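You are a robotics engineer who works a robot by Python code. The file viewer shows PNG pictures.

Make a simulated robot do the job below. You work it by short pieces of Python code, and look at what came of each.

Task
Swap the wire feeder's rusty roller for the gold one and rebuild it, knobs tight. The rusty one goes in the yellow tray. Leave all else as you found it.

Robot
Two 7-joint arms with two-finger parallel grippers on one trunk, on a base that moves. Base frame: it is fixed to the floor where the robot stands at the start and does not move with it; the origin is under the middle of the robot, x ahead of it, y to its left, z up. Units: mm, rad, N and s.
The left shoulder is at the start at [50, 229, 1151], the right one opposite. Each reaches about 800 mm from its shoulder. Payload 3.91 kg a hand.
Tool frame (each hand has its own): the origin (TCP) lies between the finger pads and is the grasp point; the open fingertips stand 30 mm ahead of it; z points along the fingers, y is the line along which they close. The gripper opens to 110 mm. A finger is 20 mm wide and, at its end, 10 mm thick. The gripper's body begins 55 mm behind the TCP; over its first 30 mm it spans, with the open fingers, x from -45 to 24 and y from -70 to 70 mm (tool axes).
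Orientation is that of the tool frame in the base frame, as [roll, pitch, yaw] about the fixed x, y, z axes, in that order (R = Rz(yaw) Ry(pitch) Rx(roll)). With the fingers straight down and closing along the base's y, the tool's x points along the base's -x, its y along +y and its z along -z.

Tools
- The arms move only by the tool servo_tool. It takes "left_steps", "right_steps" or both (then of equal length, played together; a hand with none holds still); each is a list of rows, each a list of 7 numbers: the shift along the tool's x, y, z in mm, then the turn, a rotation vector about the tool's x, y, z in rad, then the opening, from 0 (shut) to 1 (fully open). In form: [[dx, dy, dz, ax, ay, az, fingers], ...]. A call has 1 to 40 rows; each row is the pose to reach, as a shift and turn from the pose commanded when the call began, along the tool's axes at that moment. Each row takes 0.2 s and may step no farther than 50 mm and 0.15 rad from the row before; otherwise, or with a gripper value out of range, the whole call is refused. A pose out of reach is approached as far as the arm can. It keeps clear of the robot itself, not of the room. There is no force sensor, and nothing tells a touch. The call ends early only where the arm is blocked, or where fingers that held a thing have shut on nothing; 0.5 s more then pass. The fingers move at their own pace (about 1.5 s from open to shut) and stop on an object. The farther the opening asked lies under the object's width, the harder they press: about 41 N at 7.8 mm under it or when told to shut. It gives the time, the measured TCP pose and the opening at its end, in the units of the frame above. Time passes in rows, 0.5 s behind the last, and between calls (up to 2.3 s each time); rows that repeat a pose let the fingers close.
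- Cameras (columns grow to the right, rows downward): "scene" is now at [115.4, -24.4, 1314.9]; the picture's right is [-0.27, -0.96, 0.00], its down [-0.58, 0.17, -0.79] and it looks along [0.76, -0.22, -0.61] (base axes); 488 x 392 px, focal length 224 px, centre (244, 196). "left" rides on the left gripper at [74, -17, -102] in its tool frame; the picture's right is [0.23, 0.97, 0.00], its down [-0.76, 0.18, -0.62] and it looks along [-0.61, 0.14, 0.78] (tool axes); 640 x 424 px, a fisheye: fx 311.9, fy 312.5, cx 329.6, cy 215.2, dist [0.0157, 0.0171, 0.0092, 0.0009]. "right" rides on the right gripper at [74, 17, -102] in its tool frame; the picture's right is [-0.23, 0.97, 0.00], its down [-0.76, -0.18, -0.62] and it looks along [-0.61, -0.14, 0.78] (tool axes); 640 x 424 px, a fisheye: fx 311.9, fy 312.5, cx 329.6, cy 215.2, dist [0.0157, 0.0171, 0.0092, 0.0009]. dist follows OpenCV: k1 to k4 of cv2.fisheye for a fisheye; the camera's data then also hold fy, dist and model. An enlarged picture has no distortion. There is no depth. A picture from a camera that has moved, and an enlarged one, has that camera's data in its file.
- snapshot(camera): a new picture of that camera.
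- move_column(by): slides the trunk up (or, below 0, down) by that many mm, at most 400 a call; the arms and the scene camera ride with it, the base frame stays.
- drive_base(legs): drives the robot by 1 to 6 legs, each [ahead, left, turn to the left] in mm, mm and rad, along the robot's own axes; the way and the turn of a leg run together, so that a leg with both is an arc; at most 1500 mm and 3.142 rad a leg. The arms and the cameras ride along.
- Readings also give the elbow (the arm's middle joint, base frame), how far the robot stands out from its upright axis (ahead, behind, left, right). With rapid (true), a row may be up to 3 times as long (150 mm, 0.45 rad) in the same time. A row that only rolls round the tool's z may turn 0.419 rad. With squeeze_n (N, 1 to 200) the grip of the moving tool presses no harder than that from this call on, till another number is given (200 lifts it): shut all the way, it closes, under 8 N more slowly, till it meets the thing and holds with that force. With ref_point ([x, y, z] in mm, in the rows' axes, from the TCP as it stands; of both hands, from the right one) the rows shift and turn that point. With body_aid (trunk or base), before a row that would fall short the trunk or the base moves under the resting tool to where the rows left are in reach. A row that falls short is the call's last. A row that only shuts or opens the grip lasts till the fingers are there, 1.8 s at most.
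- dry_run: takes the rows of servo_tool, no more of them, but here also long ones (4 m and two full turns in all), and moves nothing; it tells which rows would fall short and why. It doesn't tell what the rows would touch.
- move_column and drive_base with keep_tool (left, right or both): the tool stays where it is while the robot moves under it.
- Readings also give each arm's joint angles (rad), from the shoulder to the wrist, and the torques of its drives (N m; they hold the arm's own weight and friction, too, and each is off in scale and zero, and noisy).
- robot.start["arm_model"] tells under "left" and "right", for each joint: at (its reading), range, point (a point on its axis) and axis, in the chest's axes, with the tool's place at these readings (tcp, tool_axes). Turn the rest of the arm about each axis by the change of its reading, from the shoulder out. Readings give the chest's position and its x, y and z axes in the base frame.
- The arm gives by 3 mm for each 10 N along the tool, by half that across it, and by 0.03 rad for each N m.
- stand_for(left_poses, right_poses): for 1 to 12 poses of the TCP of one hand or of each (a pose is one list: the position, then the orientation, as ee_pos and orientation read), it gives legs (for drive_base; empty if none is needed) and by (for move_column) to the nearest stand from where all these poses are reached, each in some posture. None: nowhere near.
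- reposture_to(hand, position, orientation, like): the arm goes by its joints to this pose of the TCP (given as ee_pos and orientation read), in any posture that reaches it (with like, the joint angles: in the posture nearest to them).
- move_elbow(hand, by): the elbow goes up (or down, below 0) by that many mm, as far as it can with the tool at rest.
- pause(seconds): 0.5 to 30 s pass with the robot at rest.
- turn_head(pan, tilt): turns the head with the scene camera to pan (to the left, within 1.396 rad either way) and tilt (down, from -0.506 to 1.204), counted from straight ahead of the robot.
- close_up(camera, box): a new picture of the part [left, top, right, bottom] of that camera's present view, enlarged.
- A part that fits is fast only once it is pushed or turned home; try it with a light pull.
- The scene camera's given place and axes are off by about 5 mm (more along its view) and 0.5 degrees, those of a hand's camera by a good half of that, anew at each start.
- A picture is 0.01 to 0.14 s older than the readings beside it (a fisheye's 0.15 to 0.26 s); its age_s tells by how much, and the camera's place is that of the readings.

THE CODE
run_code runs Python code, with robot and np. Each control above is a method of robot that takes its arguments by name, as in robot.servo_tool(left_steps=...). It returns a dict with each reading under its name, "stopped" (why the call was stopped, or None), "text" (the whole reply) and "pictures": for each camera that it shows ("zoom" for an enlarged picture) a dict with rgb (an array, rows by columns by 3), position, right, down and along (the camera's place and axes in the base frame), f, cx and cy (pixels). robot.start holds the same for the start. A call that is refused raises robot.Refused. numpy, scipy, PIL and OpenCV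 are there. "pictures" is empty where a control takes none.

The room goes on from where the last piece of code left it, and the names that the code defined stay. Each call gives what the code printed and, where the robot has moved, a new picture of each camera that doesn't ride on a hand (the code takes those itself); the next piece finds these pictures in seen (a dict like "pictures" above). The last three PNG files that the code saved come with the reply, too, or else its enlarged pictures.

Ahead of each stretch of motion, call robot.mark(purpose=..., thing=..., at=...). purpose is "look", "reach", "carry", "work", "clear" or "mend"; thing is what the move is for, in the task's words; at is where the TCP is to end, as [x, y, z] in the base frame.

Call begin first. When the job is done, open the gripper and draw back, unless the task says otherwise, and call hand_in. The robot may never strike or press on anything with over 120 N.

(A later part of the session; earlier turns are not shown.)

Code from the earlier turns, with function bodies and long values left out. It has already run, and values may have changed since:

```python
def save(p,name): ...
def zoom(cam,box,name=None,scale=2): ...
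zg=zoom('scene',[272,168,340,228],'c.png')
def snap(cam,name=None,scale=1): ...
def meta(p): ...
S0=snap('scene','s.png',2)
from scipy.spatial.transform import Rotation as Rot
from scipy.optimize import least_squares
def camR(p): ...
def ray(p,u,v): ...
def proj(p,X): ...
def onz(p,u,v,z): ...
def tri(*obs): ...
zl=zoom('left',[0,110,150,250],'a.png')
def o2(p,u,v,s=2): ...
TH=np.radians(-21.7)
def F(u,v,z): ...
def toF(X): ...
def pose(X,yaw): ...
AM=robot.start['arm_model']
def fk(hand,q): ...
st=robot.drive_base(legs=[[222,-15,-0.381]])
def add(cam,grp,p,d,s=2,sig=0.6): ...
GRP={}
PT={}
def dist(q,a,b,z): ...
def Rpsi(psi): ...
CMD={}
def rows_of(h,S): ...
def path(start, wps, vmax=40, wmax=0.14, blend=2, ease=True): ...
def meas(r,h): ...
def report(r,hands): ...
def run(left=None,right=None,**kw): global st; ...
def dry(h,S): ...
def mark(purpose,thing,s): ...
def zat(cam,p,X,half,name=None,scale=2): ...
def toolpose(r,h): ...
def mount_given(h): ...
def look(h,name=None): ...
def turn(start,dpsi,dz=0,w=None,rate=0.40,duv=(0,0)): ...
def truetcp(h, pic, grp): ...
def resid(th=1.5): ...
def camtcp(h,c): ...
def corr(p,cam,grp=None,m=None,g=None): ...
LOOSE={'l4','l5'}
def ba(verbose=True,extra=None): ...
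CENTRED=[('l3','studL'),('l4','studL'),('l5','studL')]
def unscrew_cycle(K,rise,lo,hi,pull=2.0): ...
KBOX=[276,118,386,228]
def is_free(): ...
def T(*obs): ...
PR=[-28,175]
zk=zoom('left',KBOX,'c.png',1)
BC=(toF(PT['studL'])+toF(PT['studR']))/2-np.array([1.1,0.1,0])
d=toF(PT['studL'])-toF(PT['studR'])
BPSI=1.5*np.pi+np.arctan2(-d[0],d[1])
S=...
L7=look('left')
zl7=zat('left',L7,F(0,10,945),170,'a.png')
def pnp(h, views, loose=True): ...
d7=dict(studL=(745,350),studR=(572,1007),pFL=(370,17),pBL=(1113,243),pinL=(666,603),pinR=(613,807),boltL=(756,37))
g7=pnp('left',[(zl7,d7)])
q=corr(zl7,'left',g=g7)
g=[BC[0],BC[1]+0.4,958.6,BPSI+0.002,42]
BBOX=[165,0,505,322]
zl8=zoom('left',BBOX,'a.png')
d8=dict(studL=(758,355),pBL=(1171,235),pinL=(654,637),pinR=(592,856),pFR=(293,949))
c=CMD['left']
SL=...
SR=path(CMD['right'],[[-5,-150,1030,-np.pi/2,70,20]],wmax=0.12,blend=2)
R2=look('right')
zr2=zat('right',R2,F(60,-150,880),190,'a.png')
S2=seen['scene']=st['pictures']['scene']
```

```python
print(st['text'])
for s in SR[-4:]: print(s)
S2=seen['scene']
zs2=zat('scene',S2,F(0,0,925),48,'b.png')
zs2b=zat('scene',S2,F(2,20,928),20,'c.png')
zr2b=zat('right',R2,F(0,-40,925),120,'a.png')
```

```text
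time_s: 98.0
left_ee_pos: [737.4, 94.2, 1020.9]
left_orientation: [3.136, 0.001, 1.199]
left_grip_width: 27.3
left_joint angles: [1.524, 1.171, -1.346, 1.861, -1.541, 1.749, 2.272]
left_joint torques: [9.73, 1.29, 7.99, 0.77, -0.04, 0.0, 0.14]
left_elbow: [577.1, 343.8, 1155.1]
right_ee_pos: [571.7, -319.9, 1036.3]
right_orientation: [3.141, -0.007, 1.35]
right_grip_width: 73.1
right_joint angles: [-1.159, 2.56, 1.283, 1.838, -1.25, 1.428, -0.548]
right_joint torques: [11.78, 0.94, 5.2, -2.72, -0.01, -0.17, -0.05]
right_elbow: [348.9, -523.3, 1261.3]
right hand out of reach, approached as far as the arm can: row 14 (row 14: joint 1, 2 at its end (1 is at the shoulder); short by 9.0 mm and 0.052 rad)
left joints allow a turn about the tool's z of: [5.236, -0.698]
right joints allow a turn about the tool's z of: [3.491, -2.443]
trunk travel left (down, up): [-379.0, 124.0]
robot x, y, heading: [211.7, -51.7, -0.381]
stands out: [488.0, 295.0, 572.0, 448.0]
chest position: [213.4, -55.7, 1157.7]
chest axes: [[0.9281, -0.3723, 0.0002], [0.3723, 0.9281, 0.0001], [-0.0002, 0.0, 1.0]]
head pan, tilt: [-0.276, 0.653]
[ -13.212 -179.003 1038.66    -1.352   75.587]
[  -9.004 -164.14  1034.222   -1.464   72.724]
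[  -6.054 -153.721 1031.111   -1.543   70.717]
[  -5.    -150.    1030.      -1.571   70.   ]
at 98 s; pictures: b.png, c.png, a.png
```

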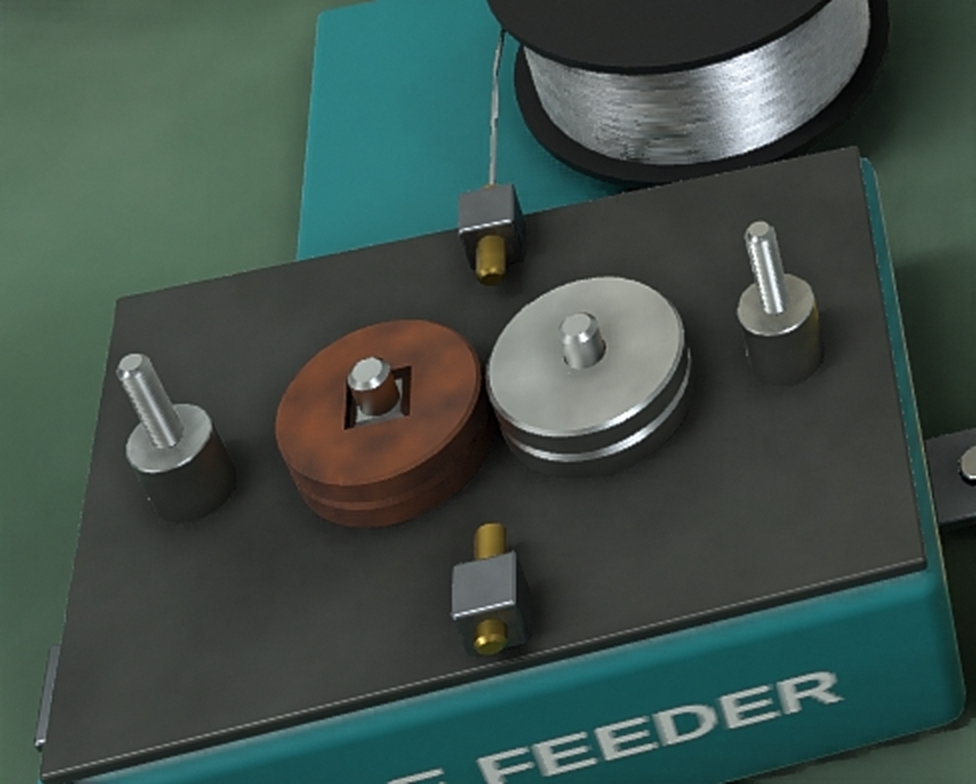

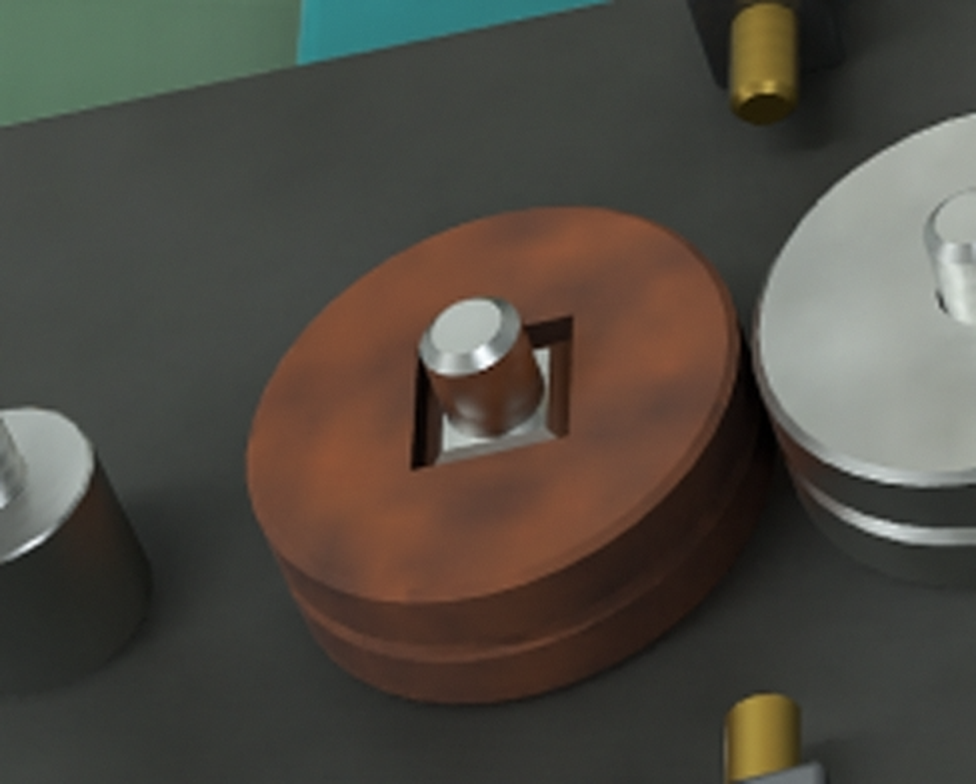

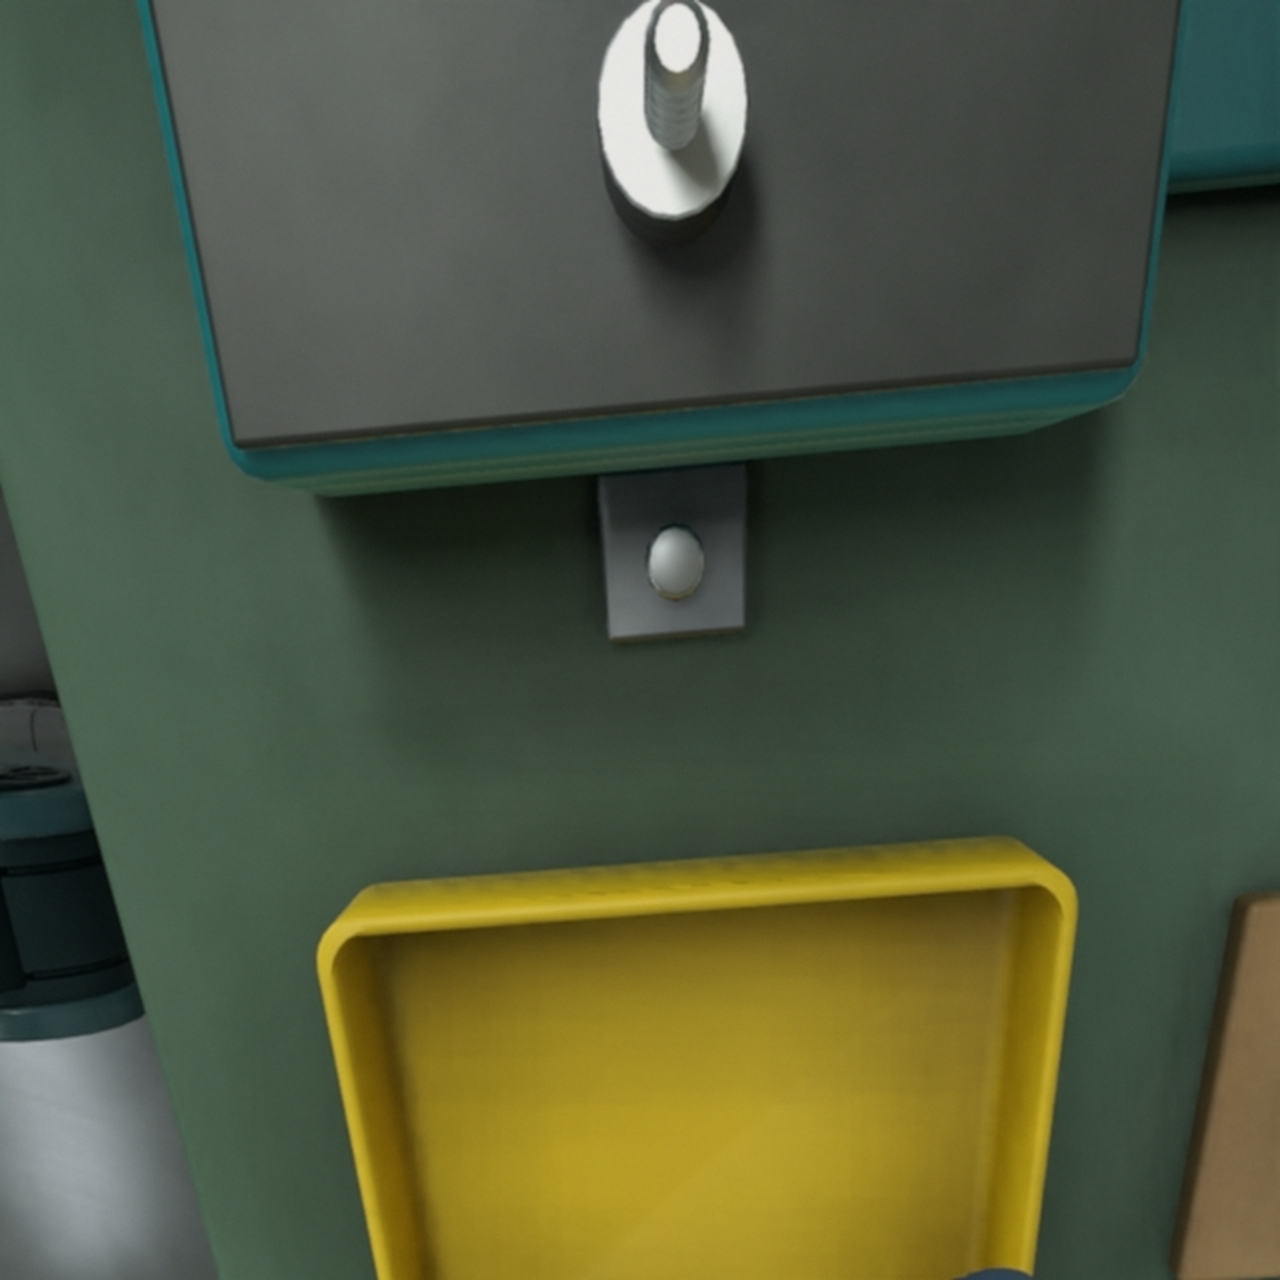

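```python
def fkw(h,q,r=None):
    r=r or st; A=np.array(r['chest axes']).T; c=np.array(r['chest position'])
    p,R,ps=fk(h,q); return c+A@p,A@R,[c+A@x for x in ps]
def ik(h,s,q0):
    X=F(*s[:3]); Rt=Rpsi(s[3]); rg=np.array(AM[h]['range'])
    def res(q):
        p,R,_=fkw(h,q); return np.r_[p-X,300*Rot.from_matrix(R@Rt.T).as_rotvec(),1.0*(q-q0)]
    r=least_squares(res,np.clip(q0,rg[:,0]+.02,rg[:,1]-.02),bounds=(rg[:,0],rg[:,1])); return r.x,np.abs(r.fun[:6]).max()
q0=np.array(st['right_joint angles']); qf=q0.copy(); qf[0]+=np.pi; qf[1]=np.pi-qf[1]; qf[2]-=np.pi
print(toF(fkw('right',q0)[0]),toF(fkw('right',qf)[0]))
for s in ([2,20,945,-np.pi/2],[142,-190,895,-np.pi/2],[142,-190,895,0.15],[0,-197,890,-np.pi/2],[-10,-100,1060,-np.pi/2]):
    q,e=ik('right',s,qf); print(s,q,round(e,2))
for t in np.linspace(0,1,11):
    p,R,ps=fkw('right',q0+(q-q0)*t); print(round(t,1),toF(p).round(0),R[:,2].round(2),toF(ps[3]).round(0))
CMD['right']=np.array([-11.8,-172.5,1036.5,-np.pi/2+0.157,73.])
dry('right',[[2,20,1000,-np.pi/2,60]])
print('card',T((S0,'scene','s0',631,183),(S2,'scene',None,462,219)),T((S0,'scene','s0',613,346),(zr2,'right',None,861,759)))
```

```text
[ -12.239 -173.006 1035.902] [ -12.217 -173.075 1035.815]
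[2, 20, 945, -1.5707963267948966] [ 1.763 -0.042 -1.891  1.355 -1.304  1.299 -0.245] 0.0
[142, -190, 895, -1.5707963267948966] [ 1.623  0.301 -1.95   1.054 -1.341  1.283 -0.863] 0.01
[142, -190, 895, 0.15] [ 1.593  0.311 -1.889  1.054 -1.394  1.313 -2.578] 0.01
[0, -197, 890, -1.5707963267948966] [ 1.734  0.587 -2.03   1.805 -1.518  1.183 -0.398] 0.0
[-10, -100, 1060, -1.5707963267948966] [ 2.011  0.354 -1.819  1.688 -1.17   1.445 -0.317] 0.0
0.0 [ -12. -173. 1036.] [ 0.    0.01 -1.  ] [-143. -443. 1260.]
0.1 [  17. -307. 1080.] [ 0.06 -0.12 -0.99] [-215. -500. 1301.]
0.2 [   2. -421. 1106.] [ 0.11 -0.12 -0.99] [-293. -547. 1299.]
0.3 [ -28. -491. 1094.] [ 0.19 -0.01 -0.98] [-352. -580. 1258.]
0.4 [ -42. -504. 1055.] [ 0.29  0.17 -0.94] [-376. -596. 1193.]
0.5 [ -29. -461. 1016.] [ 0.35  0.37 -0.86] [-358. -596. 1129.]
0.6 [  -3. -375. 1002.] [ 0.33  0.54 -0.78] [-304. -578. 1086.]
0.7 [  14. -272. 1015.] [ 0.22  0.62 -0.75] [-232. -544. 1082.]
0.8 [   9. -179. 1037.] [ 0.07  0.57 -0.82] [-165. -497. 1120.]
0.9 [  -7. -117. 1051.] [-0.01  0.36 -0.93] [-123. -441. 1192.]
1.0 [ -10. -100. 1060.] [-0. -0. -1.] [-121. -378. 1280.]
right hand would fall short: row 1 (row 1: joint 1, 2 at its end (1 is at the shoulder); short by 196.0 mm and 0.157 rad; another posture of the arm reaches the last pose; with body_aid the robot looks for a place from which the rows are in reach)
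card (array([ 320. , -227. , 1127.3]), [1.87, 1.87]) (array([ 220.7, -228. ,  856.1]), [0.33, 0.33])
at 98 s; pictures: scene
```

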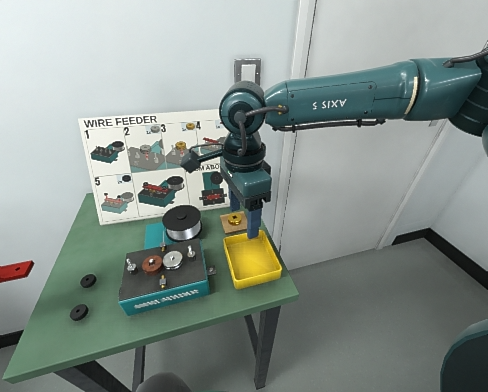

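```python
add('right','r2',zr2,dict(studR=(323,121),pFR=(92,335),pBR=(564,292),boltR=(321,398),gold=(725,693)))
add('right','r2',zr2b,dict(studR=(677,37),pFR=(237,444),pBR=(1136,358),boltR=(676,562)),sig=1.0); LOOSE.add('r2')
add('scene','s2',zs2,dict(studL=(132,361),studR=(759,229),pinL=(369,370),pinR=(578,323),pFR=(926,560),pBR=(857,146),pBL=(117,299),pFL=(42,775)))
s=[2,10,1036,-np.pi/2]
q,e=ik('right',s,np.array([1.75,0.05,-1.65,1.4,-1.35,1.6,-0.2])); print(q,e)
mark('reach','rusty roller',[2,20,944])
try:
    st=robot.reposture_to(hand='right',position=[float(x) for x in F(*s[:3])],orientation=[float(np.pi),0.,float(np.pi+TH+s[3])],like=[float(x) for x in q])
    CMD['right']=np.array(s+[73.]); report(st,['left','right']); print(st['text'])
    R3=look('right'); zr3=zat('right',R3,F(0,10,925),150,'a.png')
except robot.Refused as e: print('refused',e)
```

```text
[ 1.777  0.026 -1.614  1.366 -1.361  1.576 -0.237] 0.0003316931757808561
refused it found no way there; nothing moved
at 98 s; pictures: scene
```

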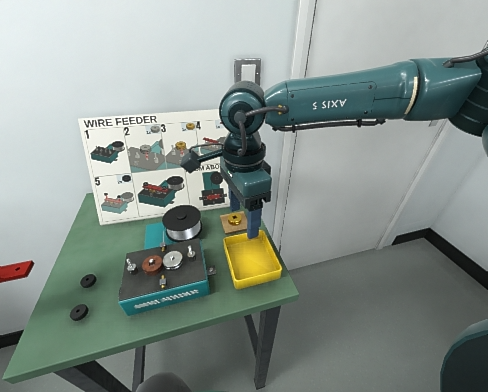

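```python
def devi(q1):
    Pp=np.array([toF(fkw('right',q0+(q1-q0)*t)[0]) for t in np.linspace(0,1,31)]); a,b=Pp[0],Pp[-1]; d=b-a
    t=np.clip((Pp-a)@d/(d@d),0,1); return np.linalg.norm(Pp-a-t[:,None]*d,axis=1).max(),Pp[:,2].min(),Pp[:,0].max(),Pp[:,1].min(),np.linalg.norm(np.diff(Pp,axis=0),axis=1).sum()
for u in (-120,-60,0):
  for v in (-200,-250,-300,-350):
    for seed in ([1.5,0.8,-1.45,1.9,-1.55,1.7,-0.4],[2.0,0.8,-1.9,1.9,-1.2,1.4,-0.4]):
        s=[u,v,1040,-np.pi/2]; q,e=ik('right',s,np.array(seed)); print(u,v,q.round(2),np.round(devi(q)))
```

```text
-120 -200 [ 1.63  0.78 -1.36  2.27 -1.37  1.74 -0.07] [ 273. 1017.    2. -467.  640.]
-120 -200 [ 2.11  0.77 -1.86  2.27 -1.22  1.4  -0.16] [ 272. 1032.    4. -463.  644.]
-120 -250 [ 1.62  0.97 -1.34  2.31 -1.36  1.75 -0.21] [ 226. 1024.    0. -470.  596.]
-120 -250 [ 2.12  0.96 -1.89  2.31 -1.25  1.47 -0.29] [ 231. 1030.    3. -473.  610.]
-120 -300 [ 1.61  1.15 -1.32  2.32 -1.37  1.77 -0.39] [ 186. 1029.   -0. -478.  568.]
-120 -300 [ 2.13  1.15 -1.9   2.32 -1.28  1.56 -0.44] [ 197. 1028.    2. -488.  595.]
-120 -350 [ 1.6   1.32 -1.32  2.29 -1.38  1.77 -0.58] [ 155. 1034.    0. -493.  555.]
-120 -350 [ 2.12  1.32 -1.89  2.29 -1.33  1.65 -0.61] [ 170. 1029.    2. -509.  597.]
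-60 -200 [ 1.61  0.73 -1.37  2.05 -1.44  1.76 -0.24] [ 296. 1004.    8. -495.  700.]
-60 -200 [ 2.06  0.71 -1.88  2.05 -1.24  1.42 -0.32] [ 288. 1016.   10. -486.  682.]
-60 -250 [ 1.6   0.89 -1.36  2.09 -1.43  1.77 -0.36] [ 251. 1012.    7. -497.  657.]
-60 -250 [ 2.07  0.87 -1.91  2.09 -1.27  1.47 -0.43] [ 248. 1016.    8. -494.  652.]
-60 -300 [ 1.59  1.04 -1.35  2.09 -1.44  1.78 -0.51] [ 211. 1019.    7. -505.  626.]
-60 -300 [ 2.09  1.03 -1.93  2.09 -1.3   1.52 -0.56] [ 212. 1016.    8. -507.  637.]
-60 -350 [ 1.59  1.18 -1.34  2.07 -1.44  1.78 -0.67] [ 177. 1024.    7. -517.  608.]
-60 -350 [ 2.1   1.17 -1.93  2.07 -1.34  1.59 -0.7 ] [ 184. 1017.    9. -525.  634.]
0 -200 [ 1.61  0.66 -1.39  1.81 -1.49  1.76 -0.41] [ 331.  987.   15. -524.  779.]
0 -200 [ 2.01  0.63 -1.89  1.81 -1.24  1.44 -0.47] [ 316.  996.   15. -511.  747.]
0 -250 [ 1.6   0.79 -1.38  1.85 -1.49  1.77 -0.51] [ 286.  996.   14. -527.  735.]
0 -250 [ 2.02  0.77 -1.92  1.85 -1.27  1.47 -0.57] [ 275.  998.   14. -517.  718.]
0 -300 [ 1.6   0.92 -1.37  1.85 -1.49  1.78 -0.64] [ 247. 1004.   14. -534.  703.]
0 -300 [ 2.04  0.9  -1.94  1.85 -1.29  1.5  -0.68] [ 240.  999.   14. -528.  700.]
0 -350 [ 1.59  1.04 -1.37  1.83 -1.5   1.78 -0.77] [ 214. 1010.   15. -545.  683.]
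0 -350 [ 2.05  1.02 -1.95  1.83 -1.32  1.54 -0.81] [ 210. 1000.   15. -543.  693.]
at 98 s; pictures: none, as the robot has not moved
```

```python
ok=False
for s in ([-100,-300,1040,-np.pi/2],[-120,-310,1040,-np.pi/2],[-110,-360,1040,-np.pi/2]):
    q,e=ik('right',s,np.array([1.6,0.8,-1.55,1.9,-1.5,1.65,-0.4]))
    mark('reach','rusty roller',[2,20,944])
    try:
        st=robot.reposture_to(hand='right',position=[float(x) for x in F(*s[:3])],orientation=[float(np.pi),0.,float(np.pi+TH+s[3])],like=[float(x) for x in q])
        CMD['right']=np.array(s+[73.]); report(st,['left','right']); ok=True; break
    except robot.Refused as e: print('refused',s,e)
if ok:
    look('right')
    SR=path(CMD['right'],[[-5,-5,1015,-np.pi/2,56,40],[2,19.8,988,-np.pi/2,56,15]],blend=2)
    dry('right',SR+[[2,19.8,942,-np.pi/2,56]])
```

```text
t 103.7 stopped None chest z 1157.2
left cmd [ -10.    275.   1020.      4.72    0.  ] err [ 0.7 -1.1  0.7] rot err mrad [-1. -4.  1.] w 27.3 
   q [1.527, 1.169, -1.351, 1.861, -1.539, 1.749, 2.274] tau [9.58, 1.5, 8.02, 0.89, 0.03, -0.05, 0.15]
right cmd [-100.   -300.   1040.     -1.57   73.  ] err [ 0.7  0.1 -1. ] rot err mrad [-1.  4. -2.] w 73.1 
   q [1.649, 1.122, -1.388, 2.246, -1.381, 1.749, -0.429] tau [7.35, 0.19, 4.68, -1.82, -0.12, 0.0, -0.05]
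camtcp right [ -99.18 -300.36 1039.08] minus cmd [ 0.82 -0.36 -0.92] rot [-2.9  3.7 -1.9]
every row is in reach
at 104 s; pictures: scene
```

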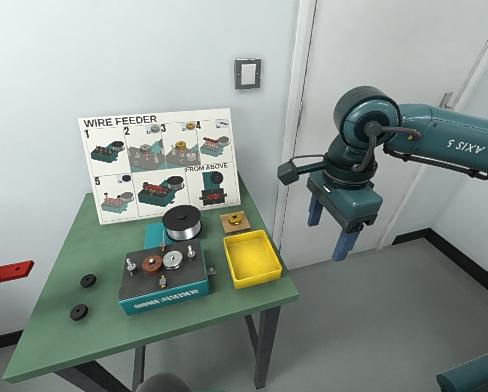

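```python
R3=snap('right'); zr3=zat('right',R3,F(100,-170,880),75,'c.png'); c3=CMD['right'].copy()
SR=path(CMD['right'],[[-3,2,1012,-np.pi/2,56,40],[2,19.8,975,-np.pi/2,56,15]],blend=2)
run(right=SR)
R4=look('right'); RBOX=[155,0,495,322]; zr4=zoom('right',RBOX,'a.png'); zr4b=zat('right',R4,F(2,20,928),55,'b.png')
```

```text
Traceback (most recent call last):
  File "code39", line 2, in <module>
    R3=snap('right'); zr3=zat('right',R3,F(100,-170,880),75,'c.png'); c3=CMD['right'].copy()
                          ~~~^^^^^^^^^^^^^^^^^^^^^^^^^^^^^^^^^^^^^^^
  File "code13", line 9, in zat
    return zoom(cam,[int(round(b)) for b in box],name,scale)
  File "code2", line 3, in zoom
    r=robot.close_up(camera=cam,box=box); p=r['pictures']['zoom']
Refused: -13 is not a number from 0 to 424
at 104 s; pictures: none, as the robot has not moved
```

```python
SR=path(CMD['right'],[[-3,2,1012,-np.pi/2,56,40],[2,19.8,975,-np.pi/2,56,15]],blend=2)
run(right=SR)
R4=look('right'); RBOX=[155,0,495,322]; zr4=zoom('right',RBOX,'a.png'); zr4b=zat('right',R4,F(2,20,928),55,'b.png')
```

```text
t 106.8 stopped None chest z 1158.2
right cmd [  2.    19.8  975.    -1.57  56.  ] err [-0.3 -0.1 -0.5] rot err mrad [ 1. -1. -2.] w 55.1 
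   q [1.566, 0.002, -1.545, 1.363, -1.581, 1.593, -0.211] tau [12.8, 1.11, 5.59, -0.9, -0.13, -0.16, -0.01]
camtcp right [  1.86  18.92 974.7 ] minus cmd [-0.14 -0.88 -0.3 ] rot [ 0.4  1.5 -3.4]
at 107 s; pictures: scene, a.png, b.png
```

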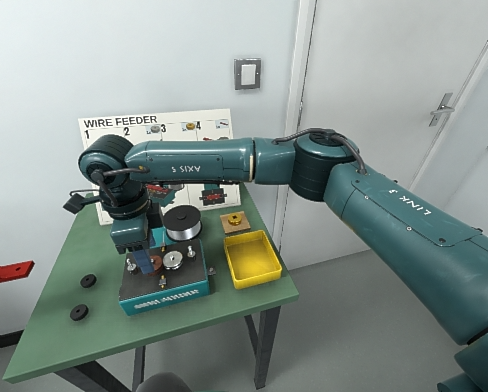

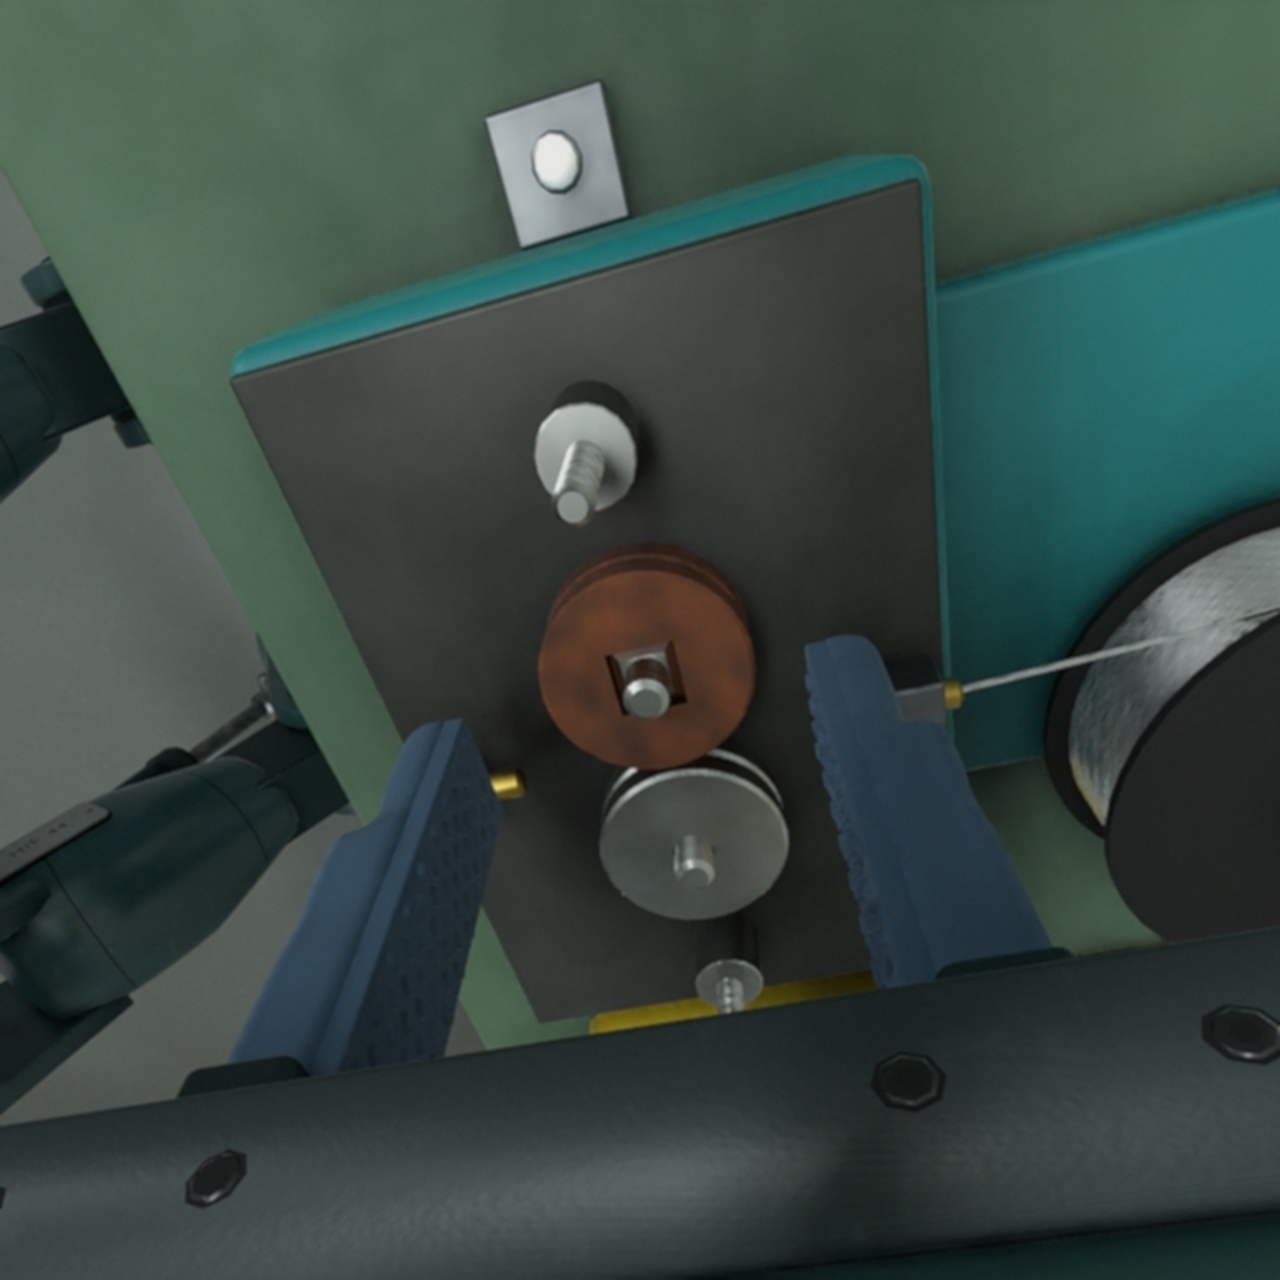

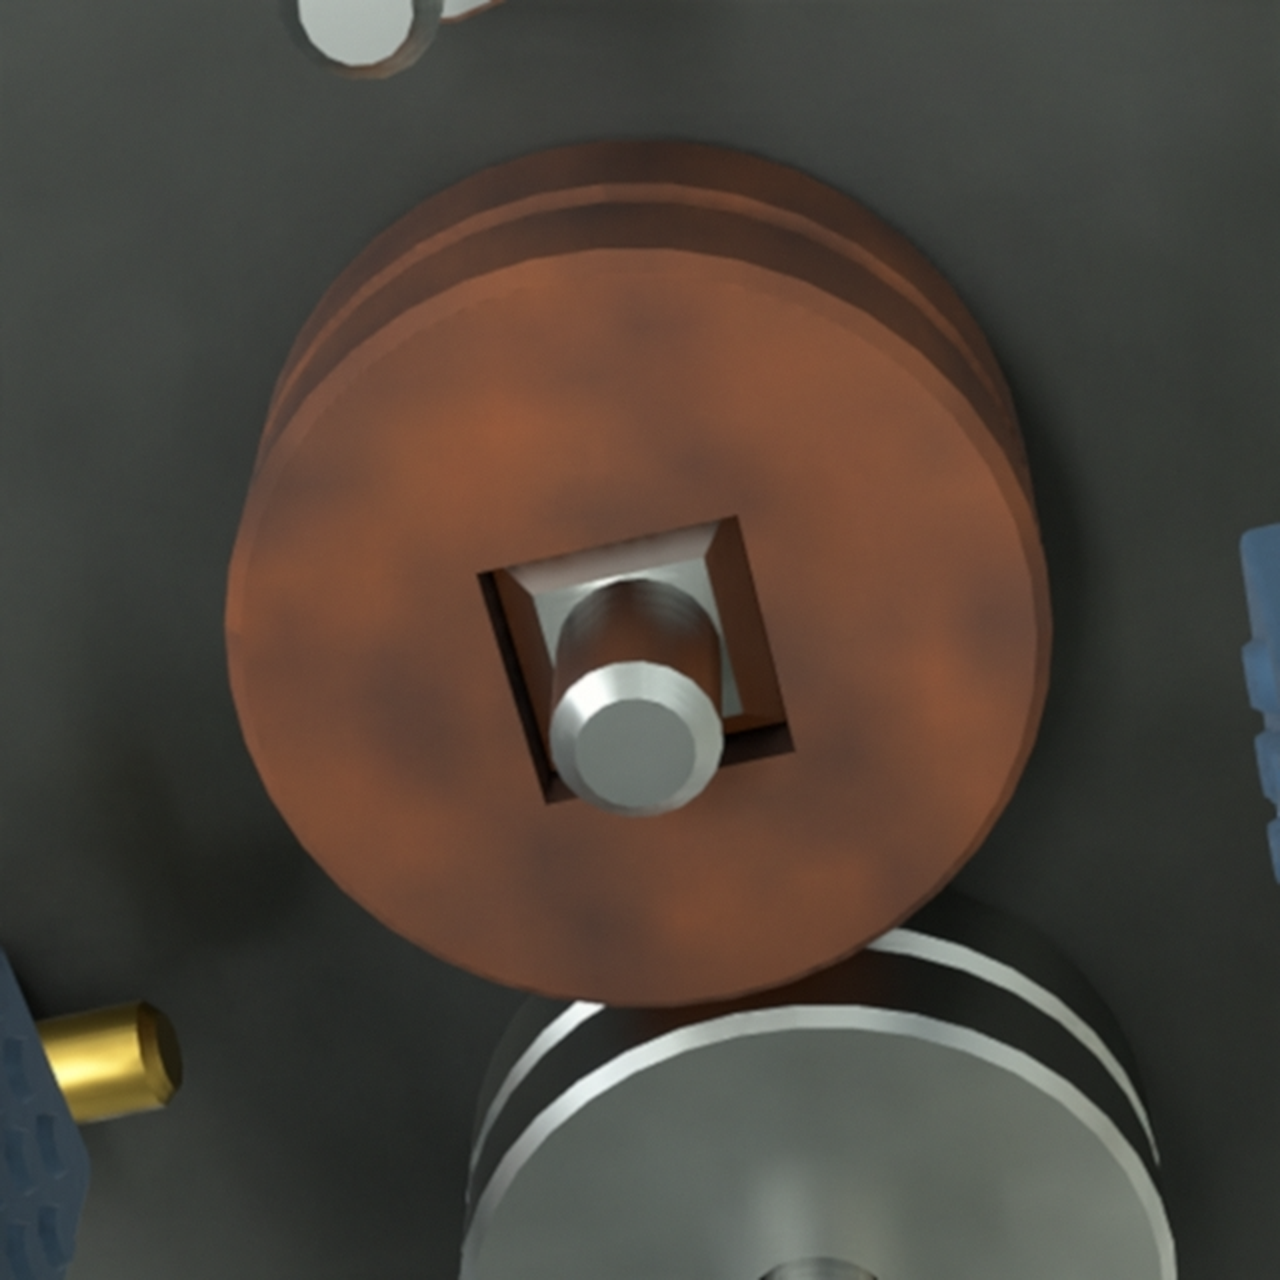

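```python
add('right','r4',zr4,dict(studL=(573,507),pinL=(646,697),pinR=(696,875),pFL=(235,384),pBL=(917,184),pFR=(539,1022),boltL=(557,161))); LOOSE.add('r4')
add('right','r4',zr4b,dict(pinL=(635,752),sq1=(476,575),sq2=(737,515),sq3=(795,750),sq4=(546,805)),sig=1.0)
add('scene','s2',zs2b,dict(pinL=(467,323),sq1=(410,471),sq4=(569,435),sq3=(574,316)),sig=1.0)
ba(['studL','studR','pinL','pinR','sq1','sq3','sq4','gold','pFL'])
for g in ('r2','r4','s2'): print(g,GRP[g][:3].round(2),(GRP[g][3:]*1000).round(1))
ZR=np.mean([PT[n][2] for n in ('sq1','sq3','sq4')])
def square(q,uvs,z):
    X=np.array([toF(onz(*o2(q,*uv),z)) for uv in uvs])[:,:2]; c=X.mean(0); d=X-c
    ang=np.angle(np.sum(np.exp(4j*(np.arctan2(d[:,1],d[:,0])-np.pi/4))))/4
    print('centre',c.round(2),'sides',np.linalg.norm(X-np.roll(X,1,0),axis=1).round(2),'angle deg',np.degrees(ang).round(2)); return c,ang
square(corr(zr4b,'right','r4'),[(476,575),(737,515),(795,750),(546,805)],ZR)
zG=PT['gold'][2]
square(corr(zg,'scene','s0'),[(366,127),(415,125),(425,150),(375,153)],zG)
square(corr(zr2,'right','r2'),[(709,680),(745,672),(741,706),(705,714)],zG)
t,R=truetcp('right',R4,'r4'); print(toF(t)-CMD['right'][:3]); q=corr(zr4,'right','r4')
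for x,y in ((10,-28),(-10,-28),(10,28)): print(proj(q,t+R@[x,y,30])*2)
print('pad',T((zg,'scene','s0',243,113),(zr2,'right','r2',842,561),(zl,'left','l0',421,834)),T((zg,'scene','s0',506,125),(zr2,'right','r2',771,766)))
print('tray',T((zg,'scene','s0',262,603),(zr2,'right','r2',143,597)),T((zg,'scene','s0',757,636),(zr2,'right','r2',192,871)),T((zg,'scene','s0',236,272),(zr2,'right','r2',528,570)))
```

```text
rms 0.7479590765316025 max 4.418619424204072
scene [3.026 0.285 2.727] [-0.657 -5.068 -2.989] [1.001 1.723 1.445]
left [-0.032 -0.48   2.255] [-4.294 -2.54  -3.719] [0.21  1.19  1.491]
right [ 3.013  1.259 -1.944] [-2.876 -0.401 -1.302] [0.538 1.231 1.536]
studL [  1.97  59.24 954.8 ] [0.26 0.28 1.88]
studR [  2.47 -60.34 954.76] [0.26 0.28 1.88]
pinL [  2.18  19.93 937.96] [0.25 0.27 1.89]
pinR [  2.38 -20.95 937.97] [0.25 0.27 1.89]
sq1 [ -4.32  26.22 929.06] [0.27 0.29 1.9 ]
sq3 [  8.48  13.6  928.83] [0.27 0.3  1.9 ]
sq4 [ -4.21  13.55 929.04] [0.27 0.29 1.9 ]
gold [ 143.7  -189.6   878.91] [0.65 0.74 2.01]
pFL [-54.31  80.31 912.41] [0.3  0.31 1.89]
r2 [ 0.09 -1.36 -0.55] [-1.2  1.   5.4]
r4 [-0.21  0.43  0.43] [ 0.3 -0.1  0. ]
s2 [ 0.26  0.04 -0.07] [-0.4  0.   0.4]
centre [ 2.11 19.89] sides [12.66 12.76 12.63 12.72] angle deg 0.53
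centre [ 143.92 -189.58] sides [12.9  13.6  12.44 13.83] angle deg 9.19
centre [ 143.98 -189.84] sides [12.43 12.1  12.35 12.45] angle deg 10.08
[-0.494 -0.567  0.13 ]
[[467.04  708.642]]
[[506.234 804.195]]
[[797.667 638.177]]
pad (array([ 179.9, -152.5,  861.9]), [0.29, 0.21, 0.18]) (array([ 181.1, -226.3,  862.2]), [0.29, 0.29])
tray (array([ -58.2, -143.4,  886.7]), [0.34, 0.34]) (array([ -58.5, -246.9,  887.2]), [0.5, 0.5]) (array([  65.4, -143.3,  886.9]), [0.66, 0.66])
at 107 s; pictures: none, as the robot has not moved
```

```python
g=[2.5,20.3,943.8,-np.pi/2+0.006,53]
run(right=path(CMD['right'],[g+[14]],blend=1)+[g[:4]+[0]])
RG=CMD['right'].copy()
R5=look('right'); zr5=zoom('right',RBOX,'a.png'); RB2=[270,115,390,235]; zr5b=zoom('right',RB2,'b.png')
zs=zat('scene',seen['scene'],F(0,10,925),40,'c.png')
```

```text
t 108.9 stopped None chest z 1158.2
right cmd [  2.5   20.3  943.8   -1.56   0.  ] err [ 0.4 -1.1 -1.3] rot err mrad [ 1. -1. -0.] w 39.0 
   q [1.517, 0.0, -1.585, 1.356, -1.62, 1.546, -0.223] tau [12.85, 0.48, 5.62, -0.82, -0.07, -0.11, 0.0]
camtcp right [  2.29  18.56 943.23] minus cmd [-0.21 -1.74 -0.57] rot [-0.1  1.2 -2. ]
at 109 s; pictures: scene, a.png, b.png, c.png
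```

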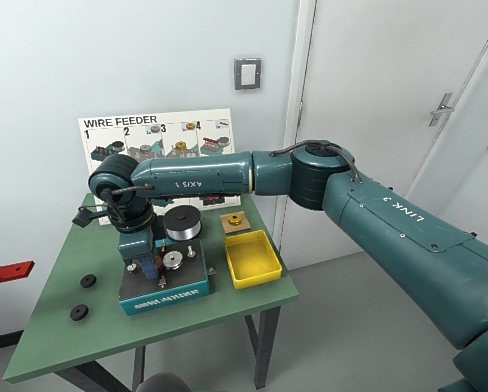

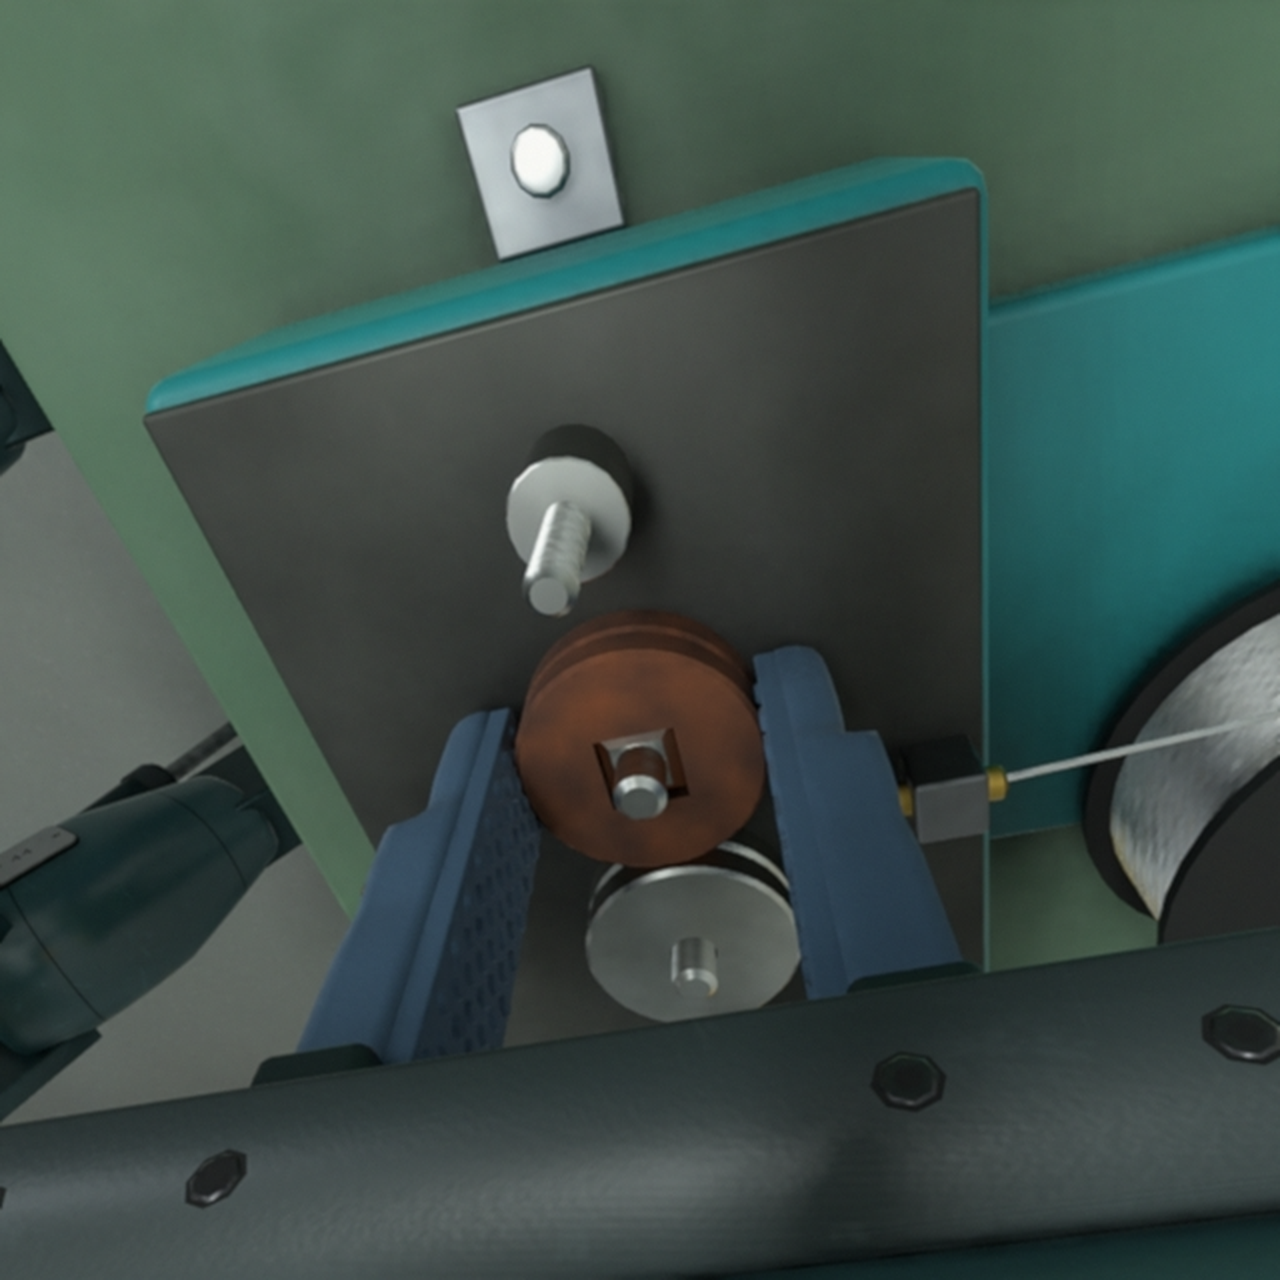

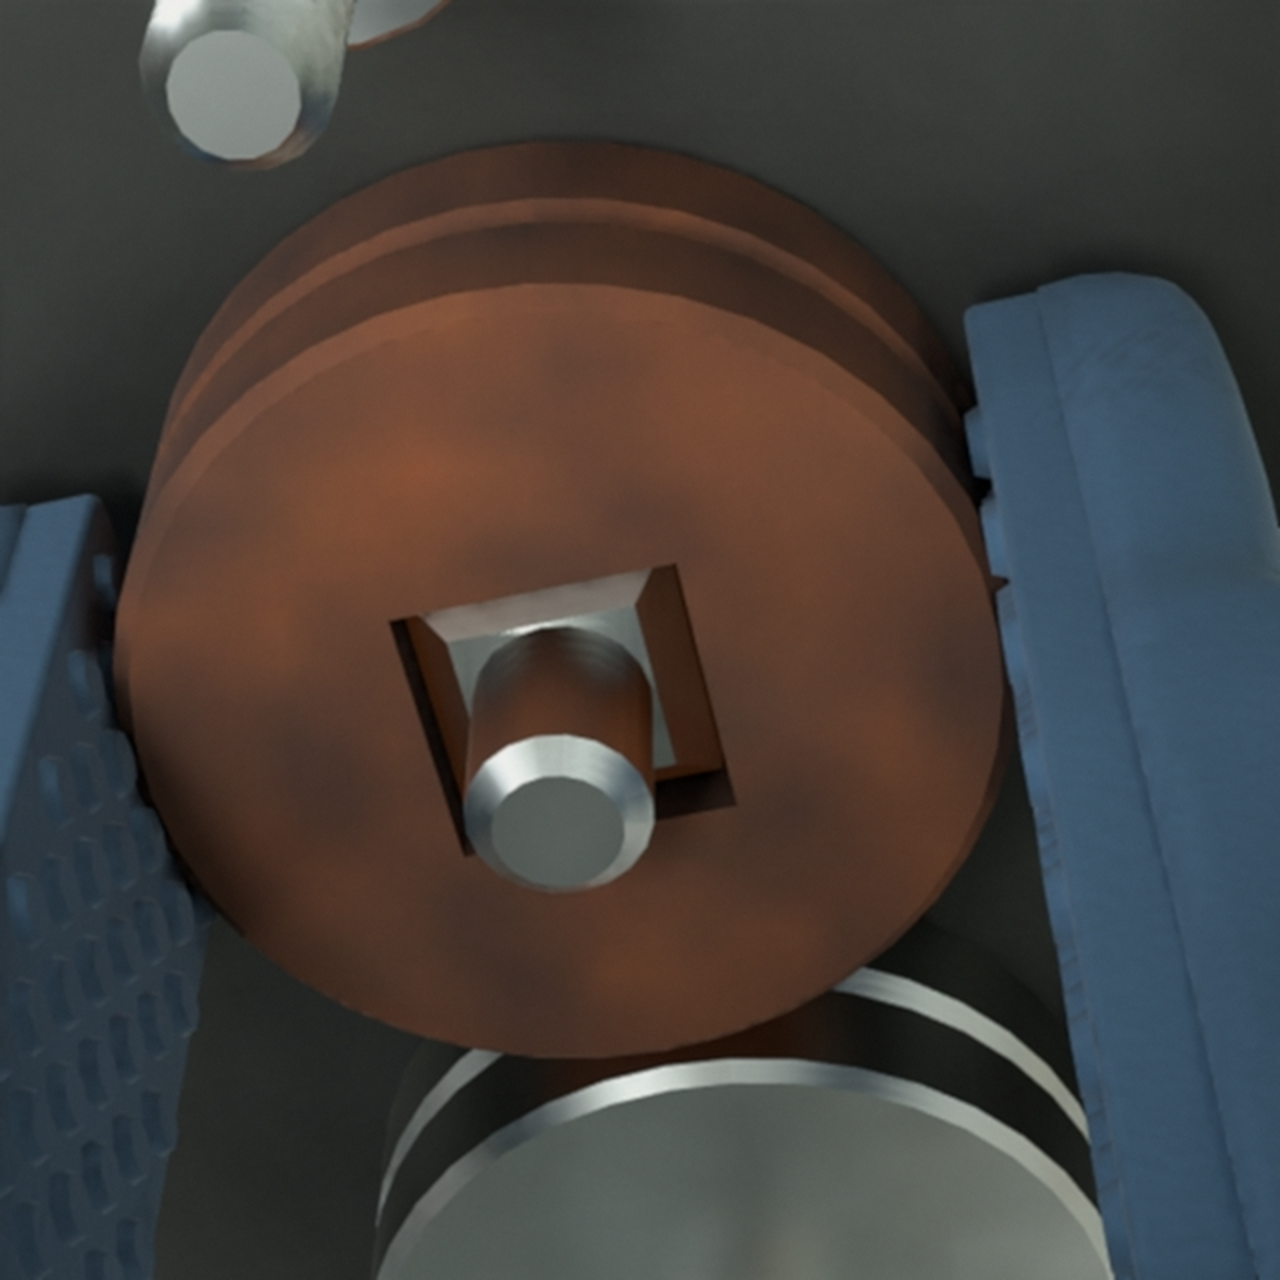

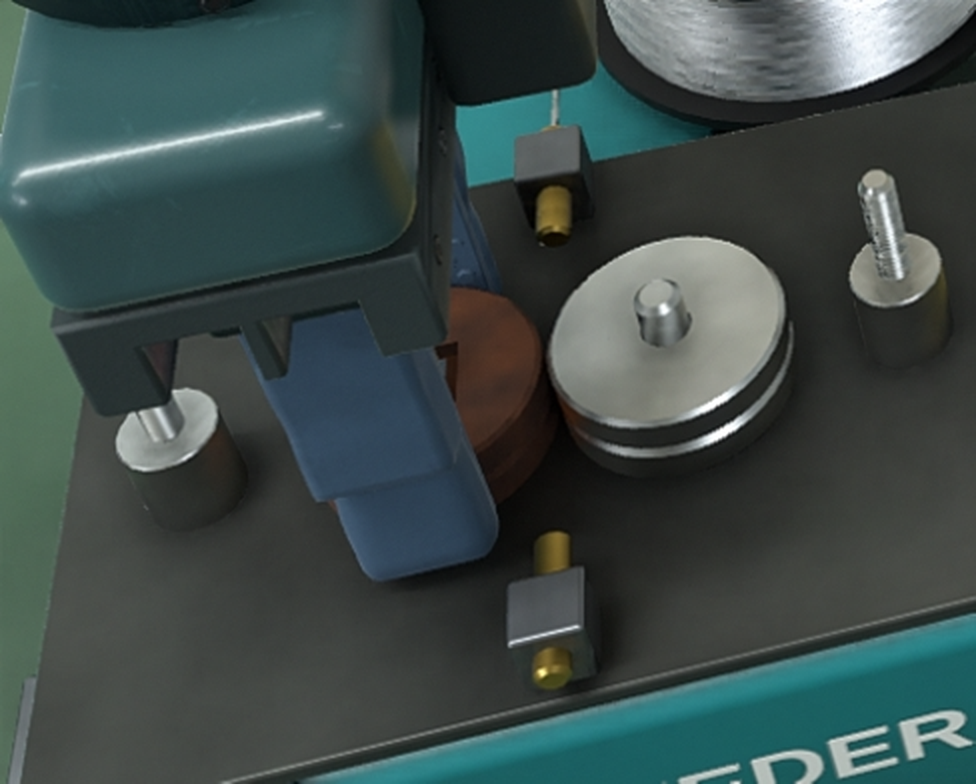

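```python
d5=dict(studL=(548,595),pinL=(640,803),pinR=(697,985),pFL=(149,421),pBL=(975,194),boltL=(540,161))
d5b=dict(studL=(234,95),pinL=(557,830),sq1=(388,622),sq2=(677,564),sq3=(735,804),sq4=(464,857))
add('right','r5',zr5,d5); add('right','r5',zr5b,d5b,sig=1.0); CENTRED.append(('r5','pinL'))
mark('carry','rusty roller',[3.5,-195,886])
c=CMD['right']; GPSI=-np.pi/2+0.168
S=path(c,[[c[0],c[1],976,c[3],0,9],[c[0],c[1]-12,1006,c[3],0,22],[3.5,-165,1004,GPSI-0.05,0,38],[3.5,-195,950,GPSI,0,32],[3.5,-195,902,GPSI,0,28],[3.5,-195,886,GPSI,0,9]],blend=1.5)
run(right=S)
R6=look('right','r.png'); zr6b=zoom('right',RB2,'b.png',1)
S3=snap('scene'); zs3=zat('scene',S3,F(0,0,925),48,'c.png')
```

```text
t 112.7 stopped None chest z 1158.5
right cmd [   3.5 -195.   886.    -1.4    0. ] err [-0.1 -0.4  1.3] rot err mrad [-2. -2. -3.] w 39.0 
   q [1.405, 0.648, -1.62, 1.789, -1.733, 1.454, -0.585] tau [10.72, 1.44, 4.94, -0.02, -0.16, -0.32, 0.03]
camtcp right [   3.59 -196.39  887.3 ] minus cmd [ 0.09 -1.39  1.3 ] rot [-1.3 -0.2 -5.2]
at 113 s; pictures: scene, r.png, b.png, c.png
```

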